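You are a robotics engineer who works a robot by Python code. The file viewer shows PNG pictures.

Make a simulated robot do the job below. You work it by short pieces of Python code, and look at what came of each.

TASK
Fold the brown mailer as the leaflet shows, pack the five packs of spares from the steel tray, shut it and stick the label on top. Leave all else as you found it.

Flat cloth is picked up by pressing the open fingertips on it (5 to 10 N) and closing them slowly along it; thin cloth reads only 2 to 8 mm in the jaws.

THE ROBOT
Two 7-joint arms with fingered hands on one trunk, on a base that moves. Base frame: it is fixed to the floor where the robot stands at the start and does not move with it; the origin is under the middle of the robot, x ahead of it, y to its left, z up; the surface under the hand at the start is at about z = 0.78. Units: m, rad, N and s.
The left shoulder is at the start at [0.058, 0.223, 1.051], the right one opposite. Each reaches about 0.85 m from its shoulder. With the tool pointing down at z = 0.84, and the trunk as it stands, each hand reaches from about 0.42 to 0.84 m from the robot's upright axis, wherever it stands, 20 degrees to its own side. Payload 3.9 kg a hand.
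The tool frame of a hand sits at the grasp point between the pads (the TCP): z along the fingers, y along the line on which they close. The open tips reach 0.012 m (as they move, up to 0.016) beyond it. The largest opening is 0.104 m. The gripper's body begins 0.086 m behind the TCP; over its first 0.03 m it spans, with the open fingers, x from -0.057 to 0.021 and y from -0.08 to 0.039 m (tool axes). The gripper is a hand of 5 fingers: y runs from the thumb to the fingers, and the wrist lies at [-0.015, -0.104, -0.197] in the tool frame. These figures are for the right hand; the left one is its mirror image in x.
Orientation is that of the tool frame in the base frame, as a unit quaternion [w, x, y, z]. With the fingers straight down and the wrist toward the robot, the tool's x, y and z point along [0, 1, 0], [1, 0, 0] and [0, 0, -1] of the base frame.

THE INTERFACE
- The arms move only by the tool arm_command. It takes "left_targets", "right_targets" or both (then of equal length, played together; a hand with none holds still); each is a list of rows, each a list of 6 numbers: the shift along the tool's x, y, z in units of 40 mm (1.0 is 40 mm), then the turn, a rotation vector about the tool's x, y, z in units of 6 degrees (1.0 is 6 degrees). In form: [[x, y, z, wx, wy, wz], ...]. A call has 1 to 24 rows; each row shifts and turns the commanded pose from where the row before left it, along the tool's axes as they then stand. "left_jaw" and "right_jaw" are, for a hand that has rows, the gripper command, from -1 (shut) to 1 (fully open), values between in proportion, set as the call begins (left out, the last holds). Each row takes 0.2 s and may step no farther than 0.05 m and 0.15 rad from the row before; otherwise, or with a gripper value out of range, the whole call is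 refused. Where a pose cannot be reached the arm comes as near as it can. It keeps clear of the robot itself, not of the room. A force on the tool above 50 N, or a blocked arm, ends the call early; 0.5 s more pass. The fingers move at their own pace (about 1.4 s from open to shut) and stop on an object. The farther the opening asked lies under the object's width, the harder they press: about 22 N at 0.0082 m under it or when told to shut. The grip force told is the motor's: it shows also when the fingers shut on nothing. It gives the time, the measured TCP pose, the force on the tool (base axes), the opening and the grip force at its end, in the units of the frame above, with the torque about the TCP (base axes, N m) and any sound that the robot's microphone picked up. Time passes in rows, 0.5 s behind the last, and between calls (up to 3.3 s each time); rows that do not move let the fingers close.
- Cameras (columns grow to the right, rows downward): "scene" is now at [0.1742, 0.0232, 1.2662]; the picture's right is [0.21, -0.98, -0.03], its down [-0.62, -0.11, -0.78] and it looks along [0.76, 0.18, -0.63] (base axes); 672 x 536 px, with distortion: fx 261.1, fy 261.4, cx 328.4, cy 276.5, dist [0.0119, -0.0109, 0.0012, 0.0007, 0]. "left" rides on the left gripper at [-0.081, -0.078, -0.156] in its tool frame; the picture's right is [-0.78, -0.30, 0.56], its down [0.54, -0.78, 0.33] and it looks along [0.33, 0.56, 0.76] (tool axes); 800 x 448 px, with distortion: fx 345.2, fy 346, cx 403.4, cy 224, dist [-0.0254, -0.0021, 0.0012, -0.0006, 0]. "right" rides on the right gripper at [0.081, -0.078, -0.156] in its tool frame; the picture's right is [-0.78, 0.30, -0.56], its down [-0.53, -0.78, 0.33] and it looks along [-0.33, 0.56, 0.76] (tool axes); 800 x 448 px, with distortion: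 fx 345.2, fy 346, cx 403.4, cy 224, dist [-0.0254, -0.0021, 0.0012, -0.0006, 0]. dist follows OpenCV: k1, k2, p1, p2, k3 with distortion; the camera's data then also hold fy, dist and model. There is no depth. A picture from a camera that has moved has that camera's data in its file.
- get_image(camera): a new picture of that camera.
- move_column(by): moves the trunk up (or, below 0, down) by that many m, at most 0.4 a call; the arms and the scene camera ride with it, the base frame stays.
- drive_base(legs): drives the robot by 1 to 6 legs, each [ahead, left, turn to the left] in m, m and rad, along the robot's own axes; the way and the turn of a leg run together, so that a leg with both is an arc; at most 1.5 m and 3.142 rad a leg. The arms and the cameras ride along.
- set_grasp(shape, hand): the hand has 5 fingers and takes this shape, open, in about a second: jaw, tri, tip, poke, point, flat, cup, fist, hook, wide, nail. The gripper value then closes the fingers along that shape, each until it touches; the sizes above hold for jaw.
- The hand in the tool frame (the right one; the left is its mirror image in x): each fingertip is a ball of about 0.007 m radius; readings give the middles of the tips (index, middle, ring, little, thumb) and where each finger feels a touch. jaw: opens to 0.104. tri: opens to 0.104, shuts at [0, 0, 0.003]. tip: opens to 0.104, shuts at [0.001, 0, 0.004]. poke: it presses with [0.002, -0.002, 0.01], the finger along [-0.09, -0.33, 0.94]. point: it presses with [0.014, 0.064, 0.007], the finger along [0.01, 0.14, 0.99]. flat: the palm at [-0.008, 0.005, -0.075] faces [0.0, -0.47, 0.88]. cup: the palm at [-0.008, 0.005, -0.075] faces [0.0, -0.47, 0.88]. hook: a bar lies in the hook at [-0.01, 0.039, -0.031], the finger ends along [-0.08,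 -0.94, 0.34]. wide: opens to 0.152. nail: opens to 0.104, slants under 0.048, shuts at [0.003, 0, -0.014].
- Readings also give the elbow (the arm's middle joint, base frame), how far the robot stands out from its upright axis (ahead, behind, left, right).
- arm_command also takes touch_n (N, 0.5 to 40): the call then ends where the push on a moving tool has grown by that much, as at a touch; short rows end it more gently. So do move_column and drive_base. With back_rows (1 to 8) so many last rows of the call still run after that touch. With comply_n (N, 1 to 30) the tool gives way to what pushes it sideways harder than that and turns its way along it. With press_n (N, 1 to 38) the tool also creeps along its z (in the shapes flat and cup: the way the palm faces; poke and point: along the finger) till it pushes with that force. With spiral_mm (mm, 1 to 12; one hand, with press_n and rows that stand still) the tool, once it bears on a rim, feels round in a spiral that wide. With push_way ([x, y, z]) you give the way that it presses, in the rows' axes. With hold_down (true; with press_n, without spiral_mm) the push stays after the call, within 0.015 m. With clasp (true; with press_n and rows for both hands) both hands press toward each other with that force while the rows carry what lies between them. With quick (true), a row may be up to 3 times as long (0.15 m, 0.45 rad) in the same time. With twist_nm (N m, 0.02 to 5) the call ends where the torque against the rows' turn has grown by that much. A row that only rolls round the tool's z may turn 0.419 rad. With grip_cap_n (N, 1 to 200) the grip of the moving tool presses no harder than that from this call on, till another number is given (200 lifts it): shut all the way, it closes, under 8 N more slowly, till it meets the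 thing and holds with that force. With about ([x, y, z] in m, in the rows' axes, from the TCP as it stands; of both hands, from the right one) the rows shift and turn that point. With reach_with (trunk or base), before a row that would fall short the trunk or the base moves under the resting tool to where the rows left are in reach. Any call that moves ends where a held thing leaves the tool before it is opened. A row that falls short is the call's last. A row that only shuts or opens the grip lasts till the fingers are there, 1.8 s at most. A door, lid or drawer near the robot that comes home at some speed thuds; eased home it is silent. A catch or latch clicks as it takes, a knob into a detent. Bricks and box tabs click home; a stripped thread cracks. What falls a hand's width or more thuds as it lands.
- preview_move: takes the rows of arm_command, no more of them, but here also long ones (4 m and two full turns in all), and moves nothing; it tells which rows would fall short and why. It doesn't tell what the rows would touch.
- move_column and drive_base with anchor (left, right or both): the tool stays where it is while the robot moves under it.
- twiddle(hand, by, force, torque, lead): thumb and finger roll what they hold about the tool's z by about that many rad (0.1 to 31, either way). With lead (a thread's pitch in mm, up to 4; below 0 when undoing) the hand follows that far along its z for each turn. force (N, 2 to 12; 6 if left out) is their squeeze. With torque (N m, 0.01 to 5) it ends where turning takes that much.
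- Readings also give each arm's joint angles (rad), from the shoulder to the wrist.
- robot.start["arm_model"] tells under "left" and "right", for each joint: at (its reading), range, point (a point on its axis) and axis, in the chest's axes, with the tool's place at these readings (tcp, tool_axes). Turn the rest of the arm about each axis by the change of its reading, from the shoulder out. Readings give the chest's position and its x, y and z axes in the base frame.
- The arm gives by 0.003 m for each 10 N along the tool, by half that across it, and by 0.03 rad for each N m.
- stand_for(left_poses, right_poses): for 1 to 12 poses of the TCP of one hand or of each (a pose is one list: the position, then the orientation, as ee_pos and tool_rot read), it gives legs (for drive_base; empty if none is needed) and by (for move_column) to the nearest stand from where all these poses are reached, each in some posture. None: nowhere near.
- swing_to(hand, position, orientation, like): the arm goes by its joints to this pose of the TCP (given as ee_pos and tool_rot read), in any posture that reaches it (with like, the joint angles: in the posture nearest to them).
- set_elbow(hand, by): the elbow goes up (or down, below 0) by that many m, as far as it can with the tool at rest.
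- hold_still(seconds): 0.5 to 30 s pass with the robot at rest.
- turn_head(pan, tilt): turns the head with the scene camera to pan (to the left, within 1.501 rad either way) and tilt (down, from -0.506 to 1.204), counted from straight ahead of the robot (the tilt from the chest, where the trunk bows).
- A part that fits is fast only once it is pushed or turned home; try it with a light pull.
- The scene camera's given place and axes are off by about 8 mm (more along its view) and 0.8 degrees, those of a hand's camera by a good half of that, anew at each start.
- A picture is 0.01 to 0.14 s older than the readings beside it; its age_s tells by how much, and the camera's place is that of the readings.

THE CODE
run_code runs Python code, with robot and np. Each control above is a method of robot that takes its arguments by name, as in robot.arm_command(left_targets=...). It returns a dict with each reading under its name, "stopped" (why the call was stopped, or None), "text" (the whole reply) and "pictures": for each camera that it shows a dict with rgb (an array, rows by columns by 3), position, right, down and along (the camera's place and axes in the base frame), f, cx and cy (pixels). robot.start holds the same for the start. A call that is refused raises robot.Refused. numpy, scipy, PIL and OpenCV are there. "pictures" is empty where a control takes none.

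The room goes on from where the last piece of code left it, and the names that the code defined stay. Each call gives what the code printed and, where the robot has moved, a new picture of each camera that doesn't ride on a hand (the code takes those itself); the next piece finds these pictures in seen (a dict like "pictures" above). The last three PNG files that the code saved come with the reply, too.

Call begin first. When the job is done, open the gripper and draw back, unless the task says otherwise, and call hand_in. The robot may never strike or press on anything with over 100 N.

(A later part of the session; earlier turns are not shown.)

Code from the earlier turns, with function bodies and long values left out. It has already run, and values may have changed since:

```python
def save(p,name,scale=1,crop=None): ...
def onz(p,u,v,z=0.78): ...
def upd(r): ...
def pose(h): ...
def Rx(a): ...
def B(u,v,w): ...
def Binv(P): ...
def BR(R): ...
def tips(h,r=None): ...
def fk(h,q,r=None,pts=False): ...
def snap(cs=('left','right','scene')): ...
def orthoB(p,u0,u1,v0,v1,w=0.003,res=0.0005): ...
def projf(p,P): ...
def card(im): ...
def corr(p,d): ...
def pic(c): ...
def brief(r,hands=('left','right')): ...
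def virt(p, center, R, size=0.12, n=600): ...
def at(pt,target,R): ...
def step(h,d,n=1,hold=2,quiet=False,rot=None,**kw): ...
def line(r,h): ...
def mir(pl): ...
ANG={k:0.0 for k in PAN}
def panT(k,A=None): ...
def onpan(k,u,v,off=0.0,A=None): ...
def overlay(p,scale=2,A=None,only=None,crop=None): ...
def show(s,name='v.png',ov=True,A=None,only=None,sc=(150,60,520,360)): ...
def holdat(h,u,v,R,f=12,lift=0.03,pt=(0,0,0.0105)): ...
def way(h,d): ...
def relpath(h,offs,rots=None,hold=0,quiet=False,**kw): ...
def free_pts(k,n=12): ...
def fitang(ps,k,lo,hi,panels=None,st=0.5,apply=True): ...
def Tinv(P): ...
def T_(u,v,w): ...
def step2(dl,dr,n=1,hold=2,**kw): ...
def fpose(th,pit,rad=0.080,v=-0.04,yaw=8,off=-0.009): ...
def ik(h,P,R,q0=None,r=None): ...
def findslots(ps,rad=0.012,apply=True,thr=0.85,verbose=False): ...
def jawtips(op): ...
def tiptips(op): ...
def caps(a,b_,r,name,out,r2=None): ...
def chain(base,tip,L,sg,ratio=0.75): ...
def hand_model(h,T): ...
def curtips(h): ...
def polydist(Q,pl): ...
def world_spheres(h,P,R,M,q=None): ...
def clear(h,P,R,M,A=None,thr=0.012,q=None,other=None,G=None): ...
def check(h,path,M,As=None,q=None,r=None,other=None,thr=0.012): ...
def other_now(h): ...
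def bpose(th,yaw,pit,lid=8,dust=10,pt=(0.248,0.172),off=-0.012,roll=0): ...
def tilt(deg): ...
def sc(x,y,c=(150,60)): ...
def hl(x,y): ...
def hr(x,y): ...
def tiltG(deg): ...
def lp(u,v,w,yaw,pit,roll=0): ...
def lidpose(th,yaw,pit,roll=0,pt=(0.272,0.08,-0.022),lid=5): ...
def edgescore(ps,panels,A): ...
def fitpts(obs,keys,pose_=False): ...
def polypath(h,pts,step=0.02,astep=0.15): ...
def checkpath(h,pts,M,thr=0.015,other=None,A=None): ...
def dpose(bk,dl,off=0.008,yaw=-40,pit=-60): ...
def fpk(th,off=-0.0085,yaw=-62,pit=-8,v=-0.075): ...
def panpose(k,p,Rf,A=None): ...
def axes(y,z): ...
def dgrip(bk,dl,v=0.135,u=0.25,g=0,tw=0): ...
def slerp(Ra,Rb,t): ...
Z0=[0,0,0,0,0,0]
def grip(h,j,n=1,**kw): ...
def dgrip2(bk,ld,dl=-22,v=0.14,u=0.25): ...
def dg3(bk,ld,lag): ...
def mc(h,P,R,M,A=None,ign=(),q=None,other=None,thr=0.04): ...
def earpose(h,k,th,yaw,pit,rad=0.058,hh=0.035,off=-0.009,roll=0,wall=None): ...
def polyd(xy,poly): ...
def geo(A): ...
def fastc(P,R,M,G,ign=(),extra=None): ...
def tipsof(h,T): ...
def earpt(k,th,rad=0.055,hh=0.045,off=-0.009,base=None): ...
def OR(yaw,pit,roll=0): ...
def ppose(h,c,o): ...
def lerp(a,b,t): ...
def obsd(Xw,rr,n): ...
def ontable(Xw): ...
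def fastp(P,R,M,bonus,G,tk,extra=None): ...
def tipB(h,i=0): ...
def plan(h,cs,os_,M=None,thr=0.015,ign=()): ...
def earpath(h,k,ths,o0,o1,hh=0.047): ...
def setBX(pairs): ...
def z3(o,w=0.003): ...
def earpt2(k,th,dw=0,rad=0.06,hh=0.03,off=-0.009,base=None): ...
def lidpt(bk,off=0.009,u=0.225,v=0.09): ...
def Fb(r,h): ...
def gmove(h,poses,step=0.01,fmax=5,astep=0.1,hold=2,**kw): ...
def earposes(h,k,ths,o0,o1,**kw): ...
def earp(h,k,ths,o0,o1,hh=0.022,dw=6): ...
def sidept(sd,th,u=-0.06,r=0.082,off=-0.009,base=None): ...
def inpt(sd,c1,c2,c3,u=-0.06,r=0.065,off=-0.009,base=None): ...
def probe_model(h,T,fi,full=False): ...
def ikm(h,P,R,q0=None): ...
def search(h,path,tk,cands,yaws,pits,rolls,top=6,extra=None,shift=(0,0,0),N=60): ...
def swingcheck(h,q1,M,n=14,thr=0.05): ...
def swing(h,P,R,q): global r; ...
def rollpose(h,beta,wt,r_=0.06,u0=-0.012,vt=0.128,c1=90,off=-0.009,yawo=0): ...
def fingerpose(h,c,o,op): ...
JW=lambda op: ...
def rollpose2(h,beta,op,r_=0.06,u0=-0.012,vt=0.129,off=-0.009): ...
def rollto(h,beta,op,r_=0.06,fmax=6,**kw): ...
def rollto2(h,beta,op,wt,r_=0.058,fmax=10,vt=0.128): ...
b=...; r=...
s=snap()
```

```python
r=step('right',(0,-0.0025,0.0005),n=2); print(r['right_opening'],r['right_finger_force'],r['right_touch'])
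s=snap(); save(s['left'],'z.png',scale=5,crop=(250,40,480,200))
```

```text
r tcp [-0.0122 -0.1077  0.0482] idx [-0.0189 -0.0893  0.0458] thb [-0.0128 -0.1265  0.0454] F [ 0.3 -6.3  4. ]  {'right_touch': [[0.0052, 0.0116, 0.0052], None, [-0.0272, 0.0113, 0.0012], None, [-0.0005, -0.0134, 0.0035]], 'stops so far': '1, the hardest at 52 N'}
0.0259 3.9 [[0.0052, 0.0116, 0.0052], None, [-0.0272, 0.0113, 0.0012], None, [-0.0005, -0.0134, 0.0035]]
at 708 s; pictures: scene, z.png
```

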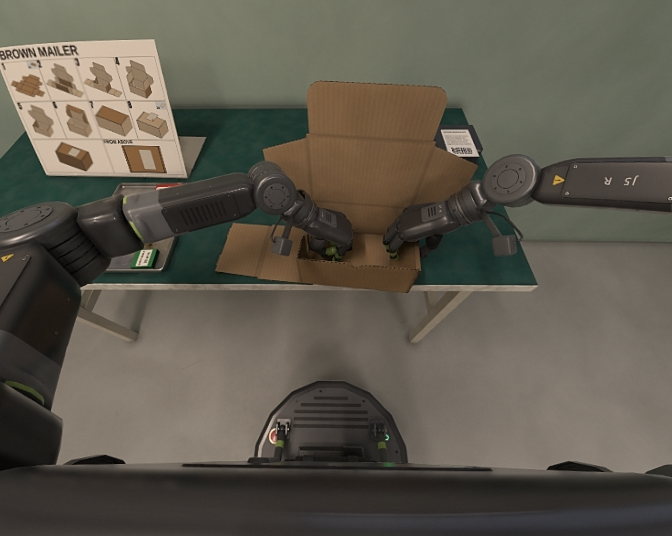

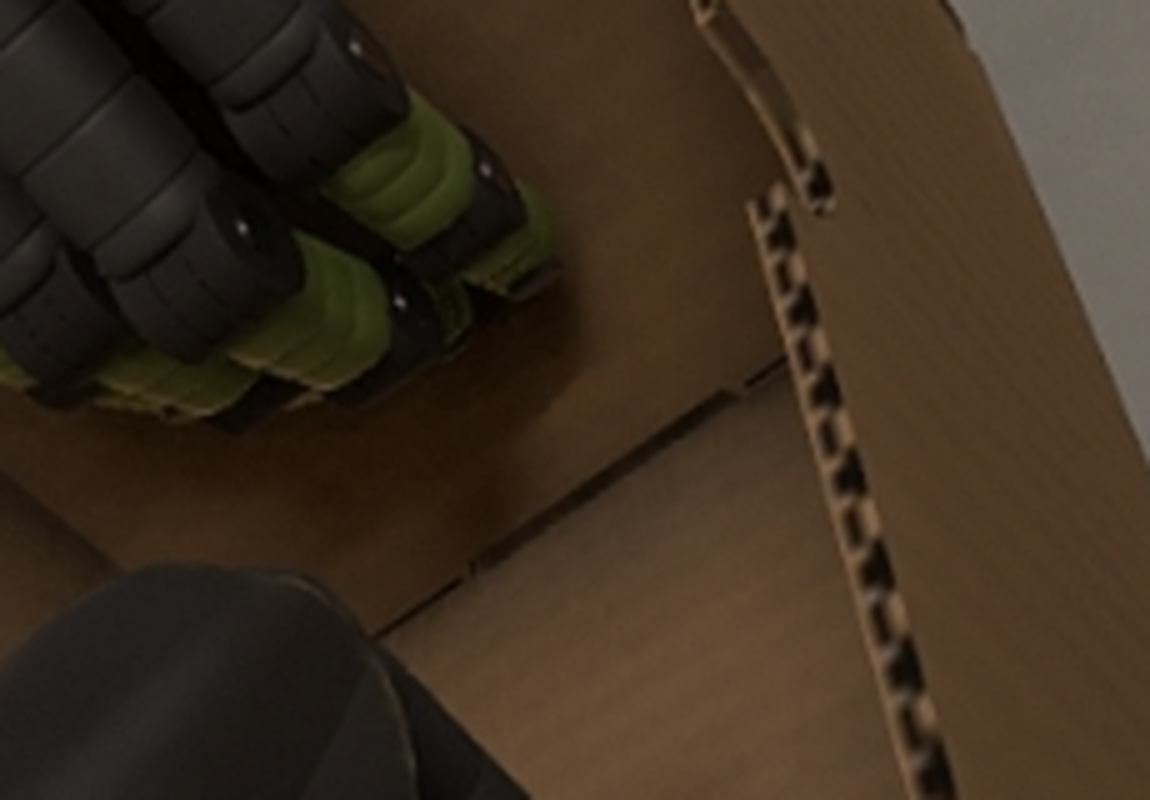

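```python
def sounds(r): return [l for l in r['text'].split('\n') if any(w in l.lower() for w in ('sound','click','heard','micro','thud'))]
for op,dv in ((0.019,-0.0035),(0.013,-0.003),(-0.01,-0.001)):
    r=step('right',(0,dv,0),n=1,hold=3,right_jaw=JW(op)); print(r['right_opening'],r['right_finger_force'],sounds(r))
line(r,'left')
s=snap(); save(s['left'],'z.png',scale=5,crop=(250,20,480,180)); ANG.update(sR=90,iR=90,ebR=90,efR=90); show(s,'v.png',sc=(180,60,550,360))
```

```text
r tcp [-0.0113 -0.1092  0.0471] idx [-0.0168 -0.0923  0.045 ] thb [-0.0115 -0.1254  0.0444] F [ 1.  -2.4  3. ]  {'right_touch': [[0.0062, 0.012, 0.0047], [-0.0108, 0.0115, 0.0053], [-0.028, 0.011, 0.0004], None, [0.0001, -0.012, 0.0031]], 'stops so far': '1, the hardest at 52 N'}
0.0225 9.9 []
r tcp [-0.0117 -0.1108  0.0476] idx [-0.0171 -0.0934  0.0452] thb [-0.0115 -0.127   0.0452] F [1.6 0.9 3.7]  {'right_touch': [[0.0048, 0.014, 0.0039], [-0.0109, 0.0133, 0.0035], [-0.0273, 0.0113, 0.0012], None, [0.0004, -0.0118, 0.0019]], 'stops so far': '1, the hardest at 52 N'}
0.021 21.5 []
r tcp [-0.0118 -0.1113  0.0476] idx [-0.0171 -0.0939  0.0452] thb [-0.0111 -0.1266  0.0445] F [2.1 3.2 3.8]  {'right_touch': [[0.005, 0.0127, 0.0041], [-0.011, 0.0127, 0.0037], [-0.0269, 0.0127, 0.0012], None, [0.0003, -0.0101, 0.0024]], 'stops so far': '1, the hardest at 52 N'}
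0.0207 21.9 []
l tcp [-0.0131  0.0454  0.0141] idx [-0.0146  0.0432  0.0106] thb [-0.0197  0.0479  0.0551] F [-3.4  0.7 20.1]  {'left_still pressing with': 18, 'left_touch': [[-0.0038, 0.0069, 0.0111], None, None, None, None], 'stops so far': '1, the hardest at 52 N'}
at 712 s; pictures: scene, z.png, s_v.png, v.png
```

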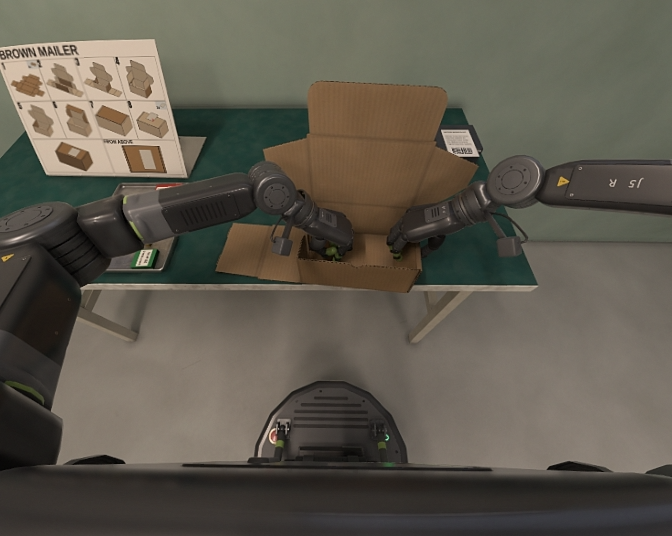

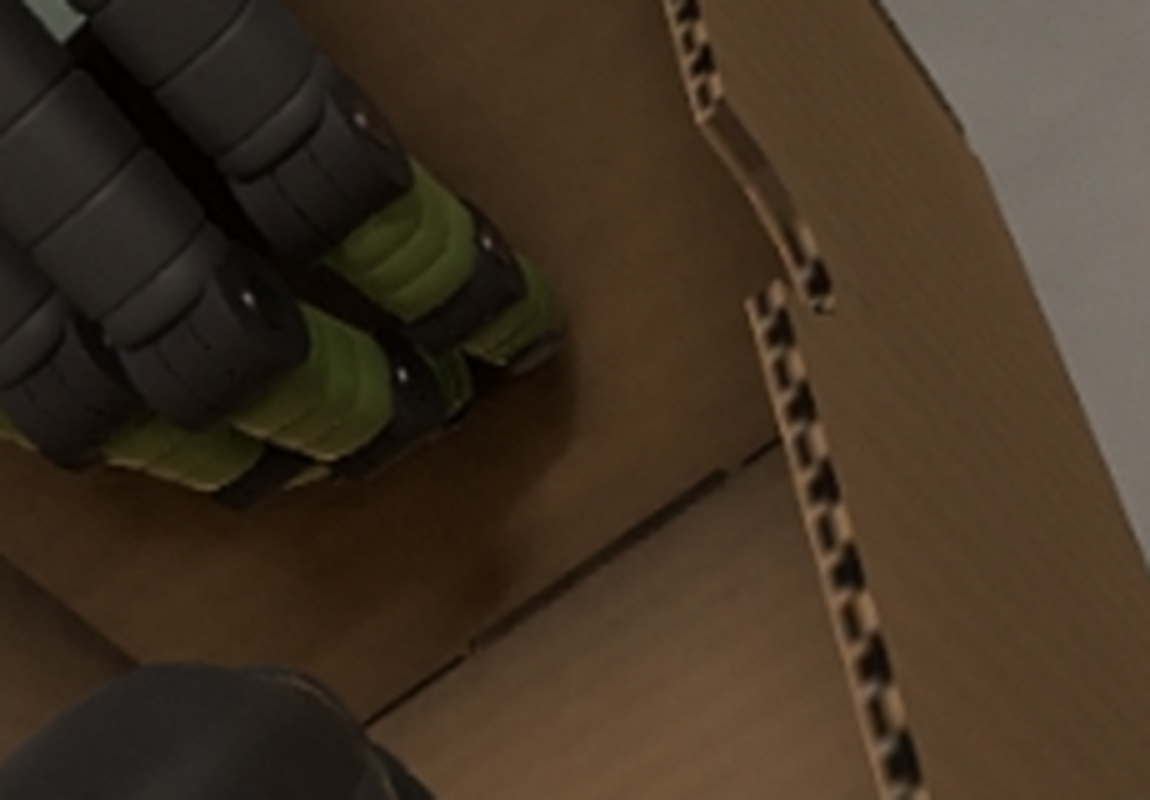

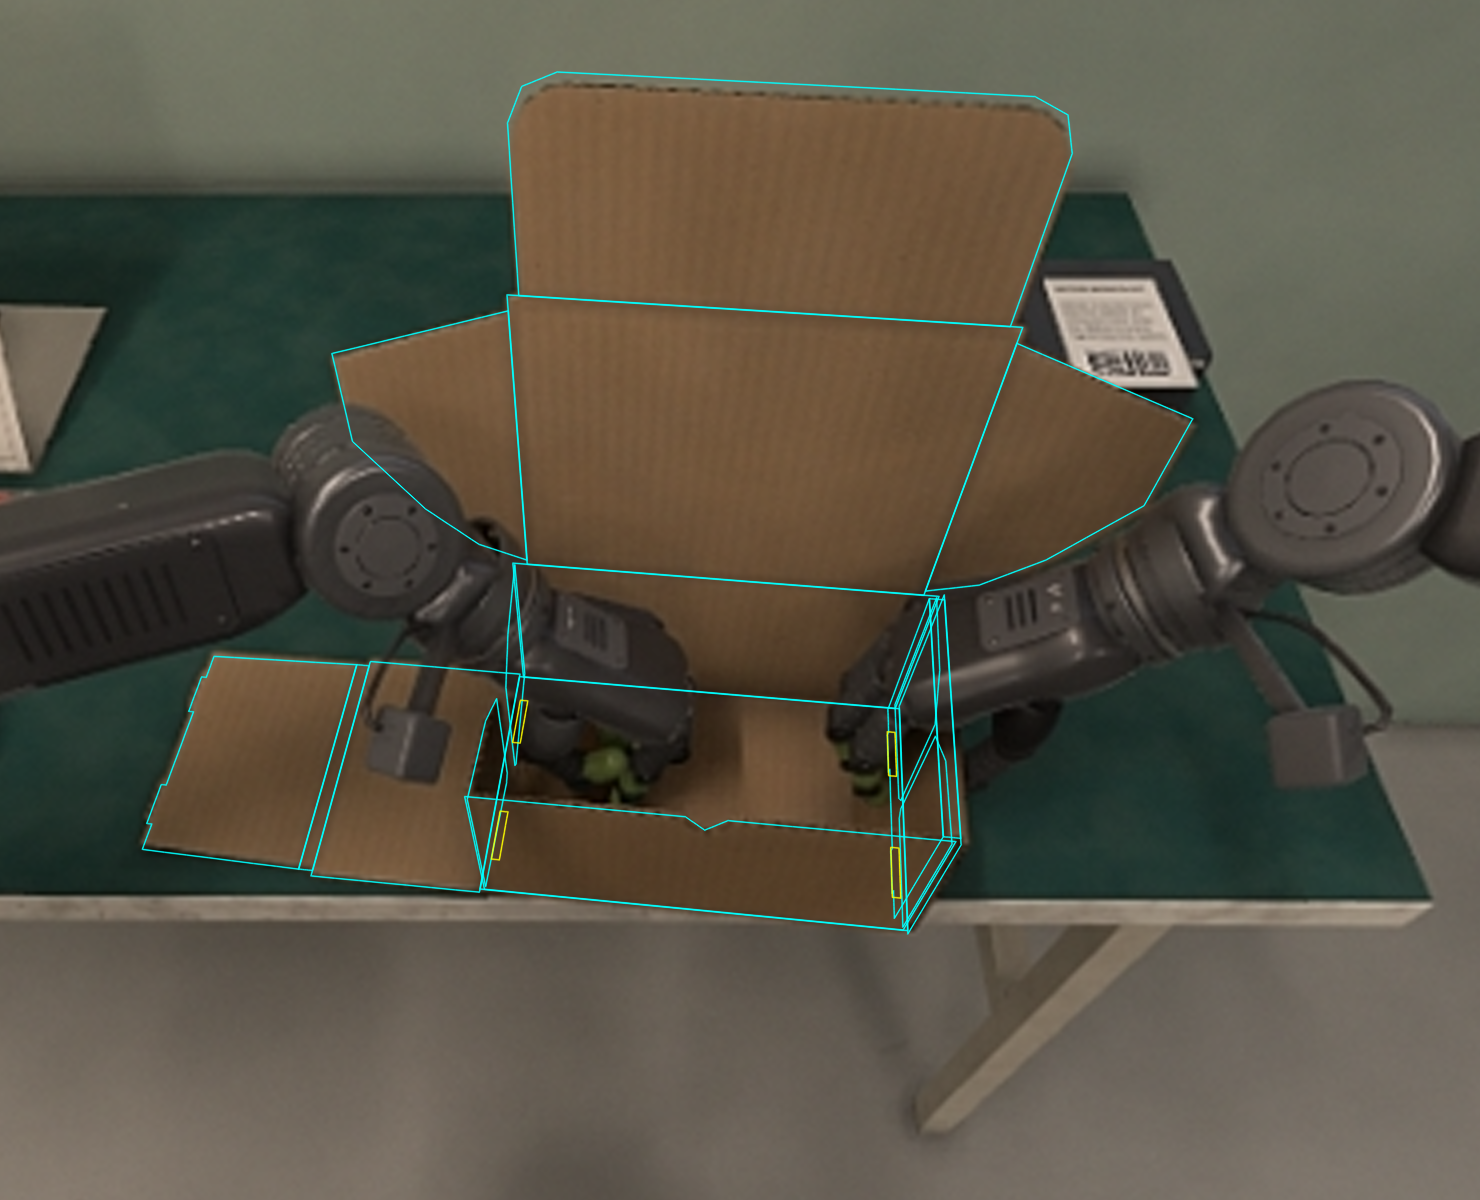

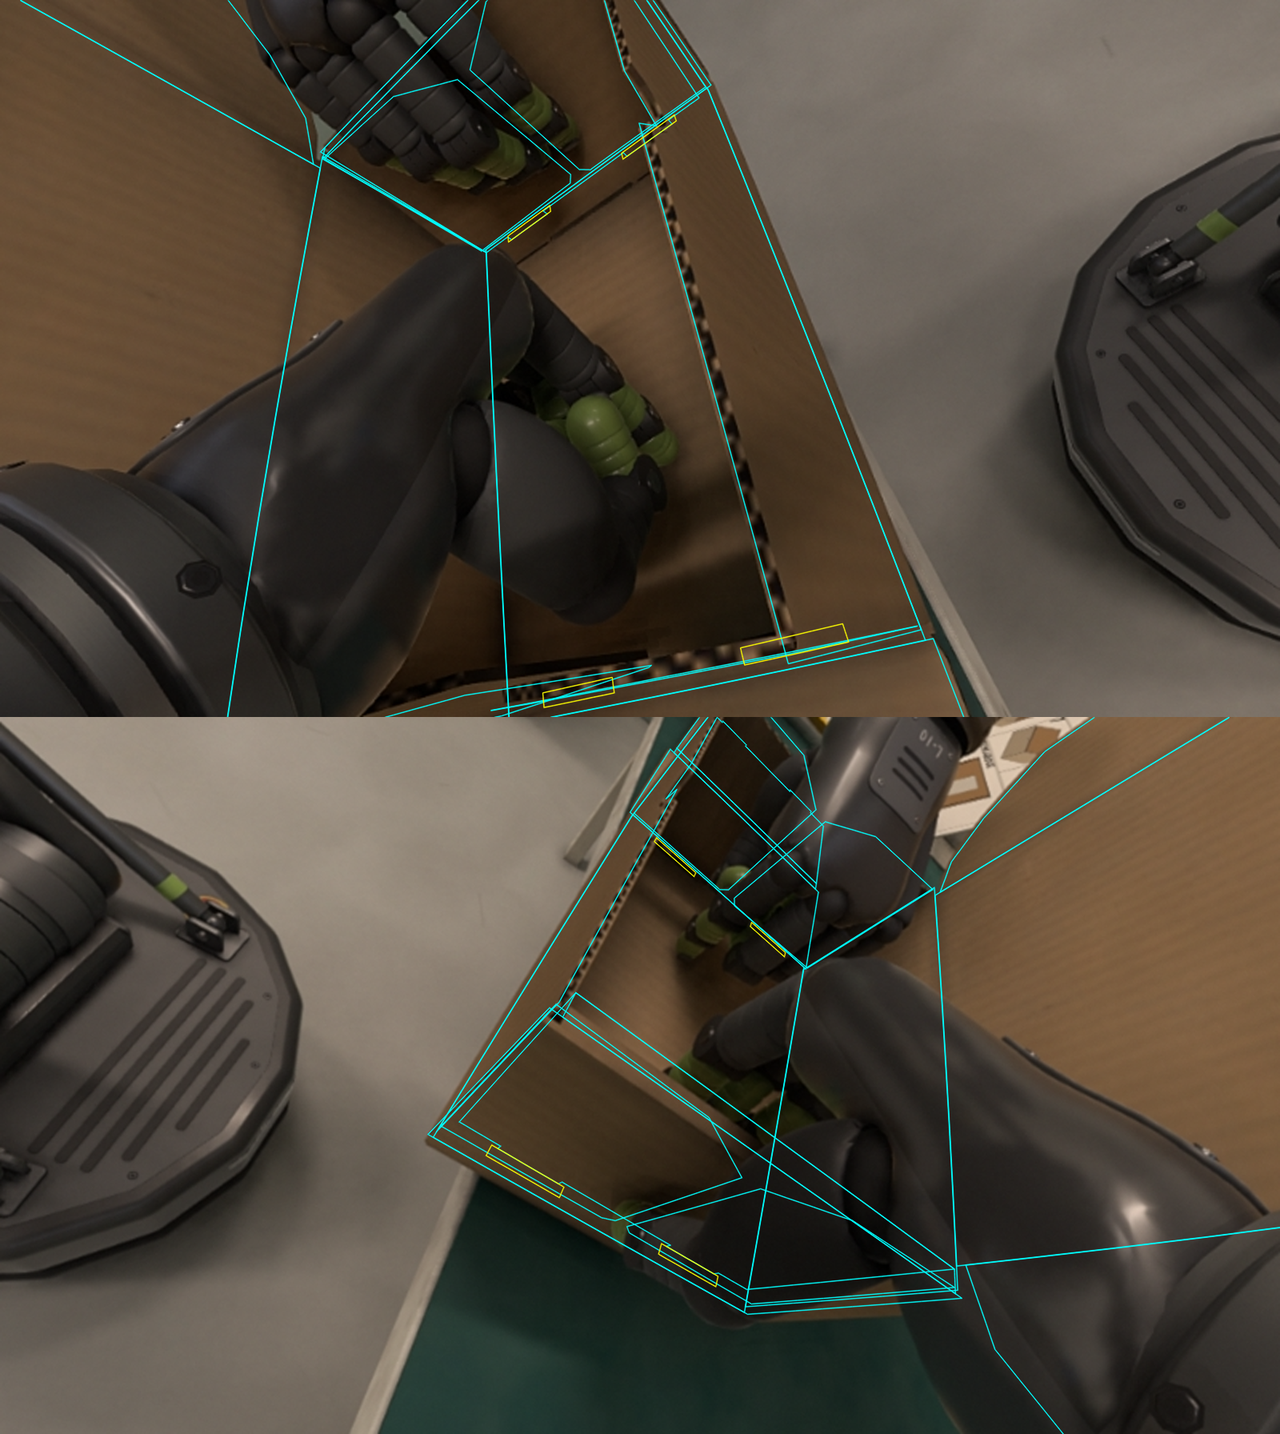

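```python
p=s['left']
for (x,y) in ((250+420/5,20+692/5),(250+760/5,20+452/5)):
    print(np.round(Binv(onz(p,x,y,0.7835)),4))
for i in range(3):
    r=step('right',(0,0,0.0012),n=1,hold=3); print(r['right_opening'],r['right_finger_force'],sounds(r))
    if r['right_opening']<0.013: break
line(r,'left')
s=snap(); save(s['left'],'z.png',scale=5,crop=(250,20,480,180))
```

```text
[ 0.0378 -0.0875  0.0035]
[-0.0331 -0.0885  0.0035]
r tcp [-0.0119 -0.1123  0.0475] idx [-0.0173 -0.0949  0.0451] thb [-0.0113 -0.1275  0.0444] F [2.4 3.6 2. ]  {'right_touch': [[0.0047, 0.0129, 0.0035], [-0.0112, 0.0128, 0.0041], [-0.0273, 0.0115, 0.0009], None, [0.0005, -0.0101, 0.0021]], 'stops so far': '1, the hardest at 52 N'}
0.0203 22.2 []
r tcp [-0.0125 -0.1121  0.0477] idx [-0.0182 -0.0948  0.0455] thb [-0.0122 -0.126   0.0443] F [2.8 2.3 0.3]  {'right_touch': [[0.0058, 0.0119, 0.0044], [-0.0105, 0.0121, 0.0034], [-0.0277, 0.0114, 0.0011], None, [0.0002, -0.0088, 0.0018]], 'stops so far': '1, the hardest at 52 N'}
0.0189 22.3 []
r tcp [-0.0125 -0.1123  0.0478] idx [-0.0183 -0.0965  0.0458] thb [-0.0123 -0.1262  0.0444] F [ 3.1  1.7 -0.1]  {'right_touch': [[0.0064, 0.0122, 0.0036], [-0.011, 0.0118, 0.0043], [-0.0276, 0.0104, 0.0009], None, [0.0009, -0.0093, 0.002]], 'stops so far': '1, the hardest at 52 N'}
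0.0186 21.4 []
l tcp [-0.0129  0.0452  0.0141] idx [-0.0145  0.043   0.0106] thb [-0.0195  0.0477  0.0551] F [-4.   1.3 20.6]  {'left_still pressing with': 18, 'left_touch': [[-0.005, 0.0074, 0.0109], None, None, None, None], 'stops so far': '1, the hardest at 52 N'}
at 714 s; pictures: scene, z.png
```

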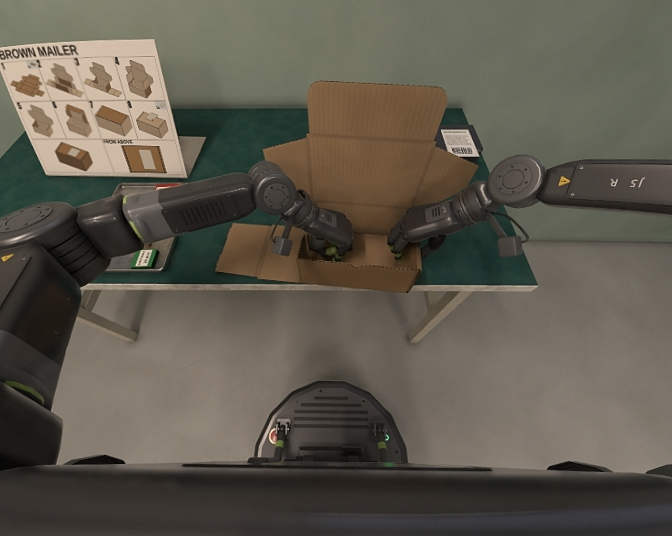

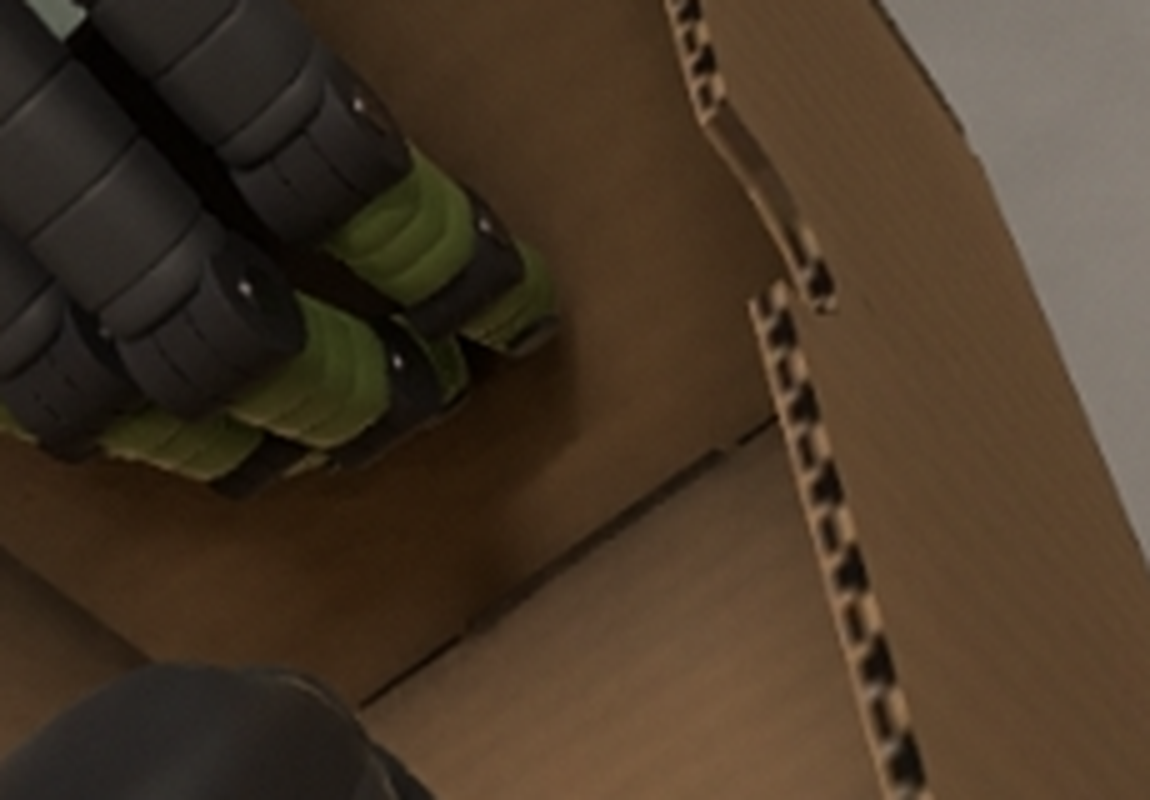

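```python
def tilt(h,deg,dz=0,dv=0,hold=3,**kw):
    # pitch about the thumb tip (negative: fingers go up); rows are in tool axes, about tool x
    P,R=pose(h); tb=np.array(robot_last(h)[4])
    d=R.T@(BR(np.eye(3))@np.array([0,dv,dz]))/0.04
    rows=[[float(d[0]),float(d[1]),float(d[2]),deg/6,0,0]]+[Z0]*hold
    rr=robot.arm_command(**{h+'_targets':rows},about=[float(x) for x in tb],**kw); upd(rr); line(rr,h); print(rr[h+'_opening'],rr[h+'_finger_force'],sounds(rr)); return rr
def robot_last(h): return r[h+'_fingertips']
# sign check: a turn about tool x by -a lifts +y (fingers) toward -z (up)
print(np.round(Rx(-5)@np.array([0,1,0]),3))
for i in range(4):
    r=tilt('right',-2.0,dz=0.0006,dv=-0.0003)
    if r['right_opening']<0.0115: break
line(r,'left')
s=snap(); save(s['left'],'z.png',scale=5,crop=(250,20,480,180))
```

```text
[ 0.     0.996 -0.087]
r tcp [-0.0117 -0.114   0.047 ] idx [-0.0165 -0.0999  0.045 ] thb [-0.0113 -0.1263  0.0436] F [3.5 1.2 0.2]  {'right_touch': [[0.0053, 0.0099, 0.0025], [-0.0109, 0.0103, 0.0031], [-0.0267, 0.0087, 0.0001], [-0.0417, 0.0085, -0.0113], [-0.0005, -0.0085, 0.0017]], 'stops so far': '1, the hardest at 52 N'}
0.0168 22.1 []
r tcp [-0.0119 -0.115   0.0484] idx [-0.0162 -0.1018  0.047 ] thb [-0.0116 -0.127   0.0454] F [ 1.6  0.6 -0.3]  {'right_touch': [[0.0061, 0.0076, 0.0032], [-0.0108, 0.0082, 0.0034], [-0.0274, 0.0074, -0.0008], [-0.0432, 0.0074, -0.0118], [-0.0003, -0.0067, 0.0017]], 'stops so far': '1, the hardest at 52 N'}
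0.0147 21.6 []
r tcp [-0.012  -0.1162  0.0496] idx [-0.0175 -0.1059  0.0475] thb [-0.0124 -0.1261  0.0465] F [ 2.3 -1.9 -1.3]  {'right_touch': [[0.0063, 0.0059, 0.0025], [-0.0107, 0.0058, 0.0021], [-0.0266, 0.0058, -0.0022], [-0.0421, 0.0074, -0.0131], [-0.0005, -0.0056, 0.0031]], 'stops so far': '1, the hardest at 52 N'}
0.0102 22.0 []
l tcp [-0.0129  0.0448  0.0146] idx [-0.0145  0.0426  0.0111] thb [-0.0194  0.0472  0.0557] F [-5.   2.1 20.3]  {'left_still pressing with': 18, 'left_touch': [[-0.0051, 0.0066, 0.0112], None, None, None, None], 'stops so far': '1, the hardest at 52 N'}
at 717 s; pictures: scene, z.png
```

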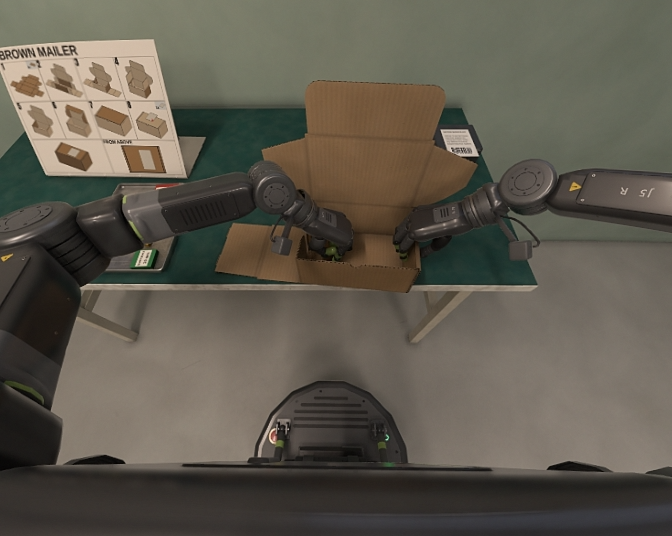

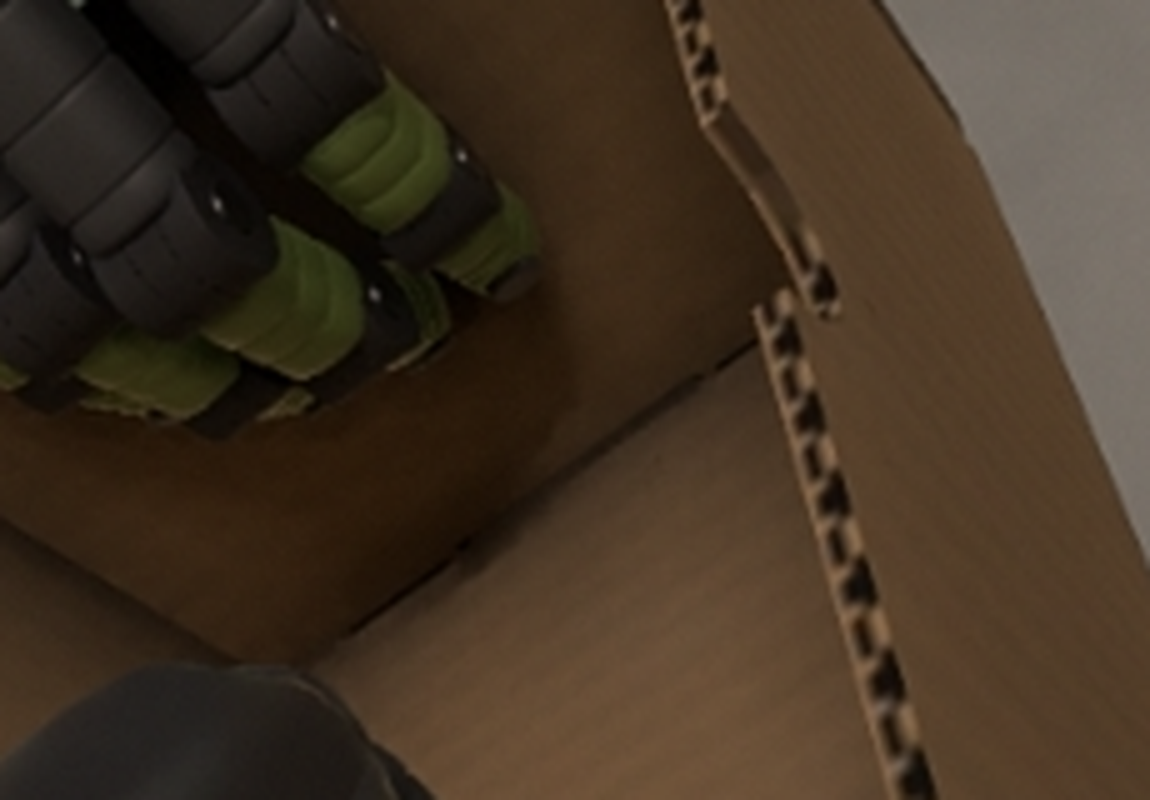

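```python
p=s['left']
for (x,y) in ((250+400/5,20+600/5),(250+738/5,20+360/5)):
    print(np.round(Binv(onz(p,x,y,0.7835)),4))
for i in range(2):
    r=tilt('right',-1.5,dz=0.0003,dv=-0.0003)
    if sounds(r): break
line(r,'left')
s=snap(); save(s['left'],'z.png',scale=5,crop=(250,20,480,180)); print(r['text'][-400:])
```

```text
[ 0.0397 -0.1101  0.0035]
[-0.0336 -0.1095  0.0035]
r tcp [-0.0118 -0.1166  0.0497] idx [-0.0174 -0.1062  0.0479] thb [-0.0122 -0.1264  0.0464] F [ 1.1 -4.  -1. ]  {'right_touch': [[0.0075, 0.0064, 0.0015], [-0.0108, 0.0058, 0.0022], [-0.0279, 0.0061, -0.0025], [-0.0419, 0.0078, -0.013], [-0.0007, -0.0055, 0.0031]], 'stops so far': '1, the hardest at 52 N'}
0.0102 22.0 []
r tcp [-0.0117 -0.1167  0.0499] idx [-0.0184 -0.1075  0.049 ] thb [-0.0122 -0.1264  0.0463] F [ 2.2 -2.6 -1. ]  {'right_touch': [[0.0076, 0.0051, 0.0026], [-0.0105, 0.0048, 0.0015], [-0.0277, 0.0057, -0.0034], [-0.0424, 0.0075, -0.0129], [-0.0002, -0.0051, 0.0024]], 'stops so far': '1, the hardest at 52 N'}
0.0062 22.2 []
l tcp [-0.0125  0.0468  0.0137] idx [-0.0141  0.0446  0.0102] thb [-0.0191  0.0492  0.0548] F [-4.9  1.9 19.7]  {'left_still pressing with': 18, 'left_touch': [[-0.0053, 0.0063, 0.0108], None, None, None, None], 'stops so far': '1, the hardest at 52 N'}
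right joints allow a turn about the tool's z of: [0.524, -5.411]
trunk travel left (down, up): [-0.233, 0.158]
robot x, y, heading: [-0.0609, 0.3232, -0.173]
stands out: [0.509, 0.403, 0.434, 0.57]
chest position: [-0.0658, 0.3225, 1.1148]
chest axes: [[0.981, -0.1699, -0.0942], [0.1708, 0.9853, 0.0013], [0.0926, -0.0174, 0.9956]]
head pan, tilt: [0.002, 0.949]
stops so far: 1, the hardest at 52 N
at 720 s; pictures: scene, z.png
```

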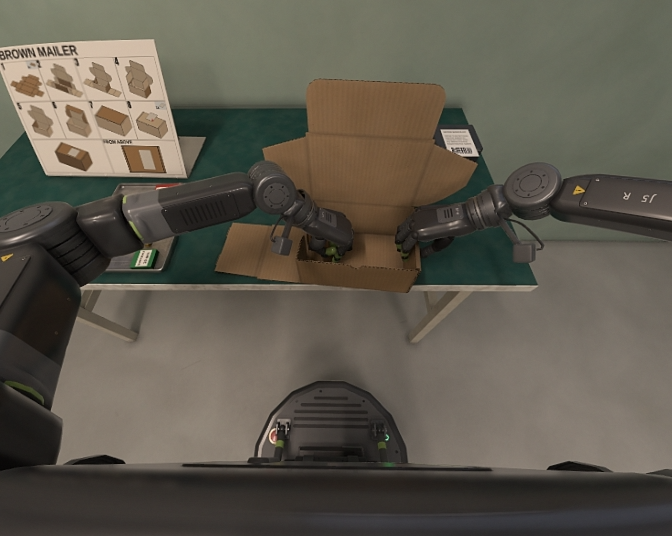

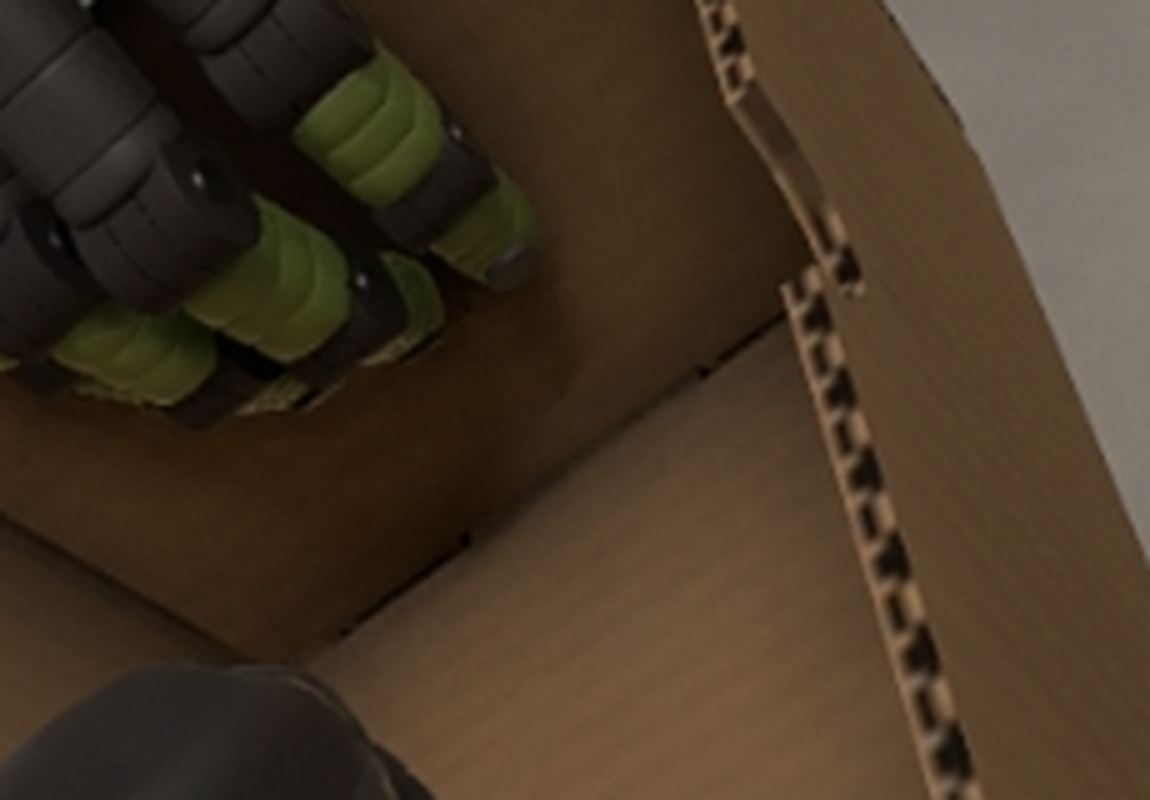

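```python
for i in range(5):
    r=tilt('right',2.0,dz=-0.0006,dv=0.0)
    if sounds(r): break
line(r,'left')
s=snap(); save(s['left'],'z.png',scale=5,crop=(250,20,480,180)); print([k for k in r.keys()])
```

```text
r tcp [-0.0114 -0.118   0.0492] idx [-0.017  -0.1086  0.0474] thb [-0.0118 -0.1278  0.0458] F [ 1.  -3.  -0.4]  {'right_touch': [[0.0057, 0.005, 0.0022], [-0.0107, 0.0049, 0.0014], [-0.0275, 0.0049, -0.0017], [-0.0418, 0.007, -0.0127], [0.0004, -0.0045, 0.0025]], 'stops so far': '1, the hardest at 52 N'}
0.0076 21.9 []
r tcp [-0.0113 -0.1177  0.049 ] idx [-0.017  -0.1084  0.0468] thb [-0.0118 -0.1276  0.046 ] F [ 0.8 -3.6 -0. ]  {'right_touch': [[0.0063, 0.0049, 0.0015], [-0.0094, 0.0048, 0.0018], [-0.028, 0.0054, -0.002], [-0.0419, 0.0074, -0.0136], [0.0003, -0.0044, 0.0027]], 'stops so far': '1, the hardest at 52 N'}
0.0079 21.8 []
r tcp [-0.0116 -0.1153  0.0479] idx [-0.0172 -0.106   0.0454] thb [-0.0121 -0.1253  0.0452] F [ 1.  -5.2  0.3]  {'right_touch': [[0.0059, 0.0047, 0.0022], [-0.0102, 0.0056, 0.0018], None, [-0.0407, 0.0059, -0.0134], [0.0005, -0.0041, 0.0027]], 'stops so far': '1, the hardest at 52 N'}
0.0084 22.5 []
r tcp [-0.0116 -0.1152  0.0478] idx [-0.0173 -0.106   0.0449] thb [-0.0121 -0.1253  0.0455] F [ 0.6 -3.7 -0.2]  {'right_touch': [[0.0065, 0.0048, 0.0029], [-0.0106, 0.0045, 0.0022], None, [-0.0423, 0.0051, -0.0137], [-0.0006, -0.0043, 0.0025]], 'stops so far': '1, the hardest at 52 N'}
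0.008 21.9 []
r tcp [-0.0117 -0.1151  0.0476] idx [-0.0173 -0.106   0.0445] thb [-0.0121 -0.1252  0.0456] F [ 0.4 -3.3  0. ]  {'right_touch': [[0.006, 0.0049, 0.0026], [-0.0111, 0.0047, 0.0035], None, [-0.0421, 0.0047, -0.0133], [0.0, -0.0047, 0.0019]], 'stops so far': '1, the hardest at 52 N'}
0.0079 21.8 []
l tcp [-0.0121  0.0463  0.0145] idx [-0.0141  0.0429  0.0107] thb [-0.0186  0.0487  0.0556] F [-4.   1.5 18.8]  {'left_still pressing with': 18, 'left_touch': [[-0.0039, 0.0071, 0.0112], None, None, None, None], 'stops so far': '1, the hardest at 52 N'}
['stopped', 'text', 'time', 'left_ee_pos', 'left_tool_rot', 'left_contact_force', 'left_mean force', 'left_still pressing with', 'left_wrist_torque', 'left_opening', 'left_finger_force', 'left_shape', 'left_fingertips', 'left_touch', 'left_joint angles', 'left_elbow', 'right_ee_pos', 'right_tool_rot', 'right_contact_force', 'right_mean force', 'right_wrist_torque', 'right_opening', 'right_finger_force', 'right_shape', 'right_fingertips', 'right_touch', 'right_joint angles', 'right_elbow', "right joints allow a turn about the tool's z of", 'trunk travel left (down, up)', 'robot x, y, heading', 'stands out', 'chest position', 'chest axes', 'head pan, tilt', 'stops so far', 'pictures']
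at 724 s; pictures: scene, z.png
```

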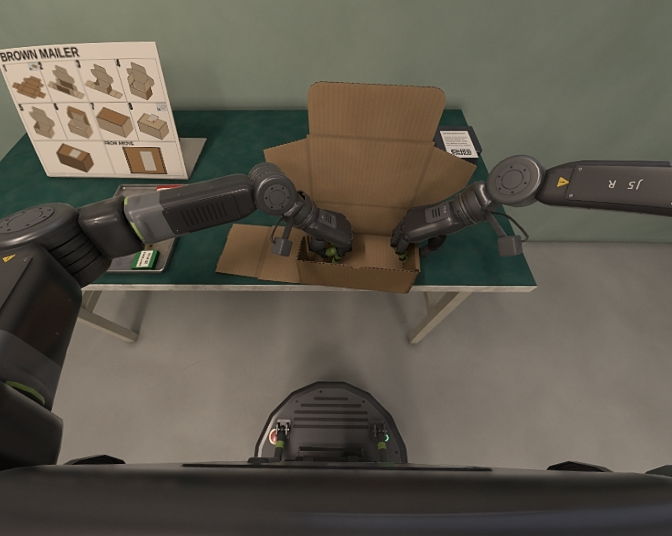

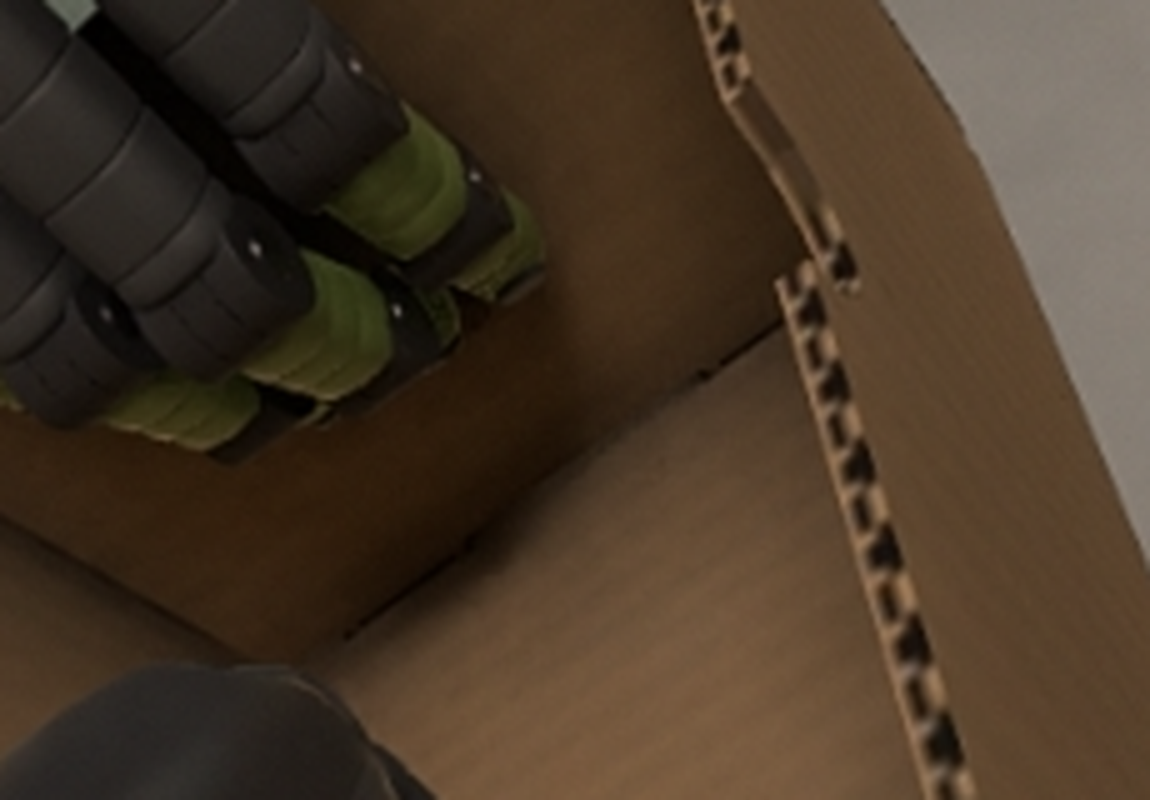

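```python
r=step('right',(0,-0.001,-0.001),n=1,hold=2); print(sounds(r))
r=grip('right',JW(0.022),n=4); print(r['right_opening'],sounds(r))
s=snap(); save(s['left'],'z.png',scale=5,crop=(250,20,480,180)); show(s,'v.png',sc=(180,60,550,360))
```

```text
r tcp [-0.0118 -0.1152  0.0476] idx [-0.0175 -0.1062  0.0445] thb [-0.012  -0.1247  0.0453] F [ 2.  -3.   0.2]  {'right_touch': [[0.0064, 0.0049, 0.0032], [-0.0115, 0.0055, 0.0032], None, [-0.0423, 0.004, -0.0128], [0.0, -0.0047, 0.0026]], 'stops so far': '1, the hardest at 52 N'}
[]
r tcp [-0.014  -0.1164  0.0477] idx [-0.02   -0.0985  0.0449] thb [-0.0135 -0.1354  0.0446] F [ 0.3 -0.6  0.2]  {'heard': 'click, click', 'stops so far': '1, the hardest at 52 N'}
None None None
0.0228 ['heard: click, click']
at 727 s; pictures: scene, z.png, s_v.png, v.png
```

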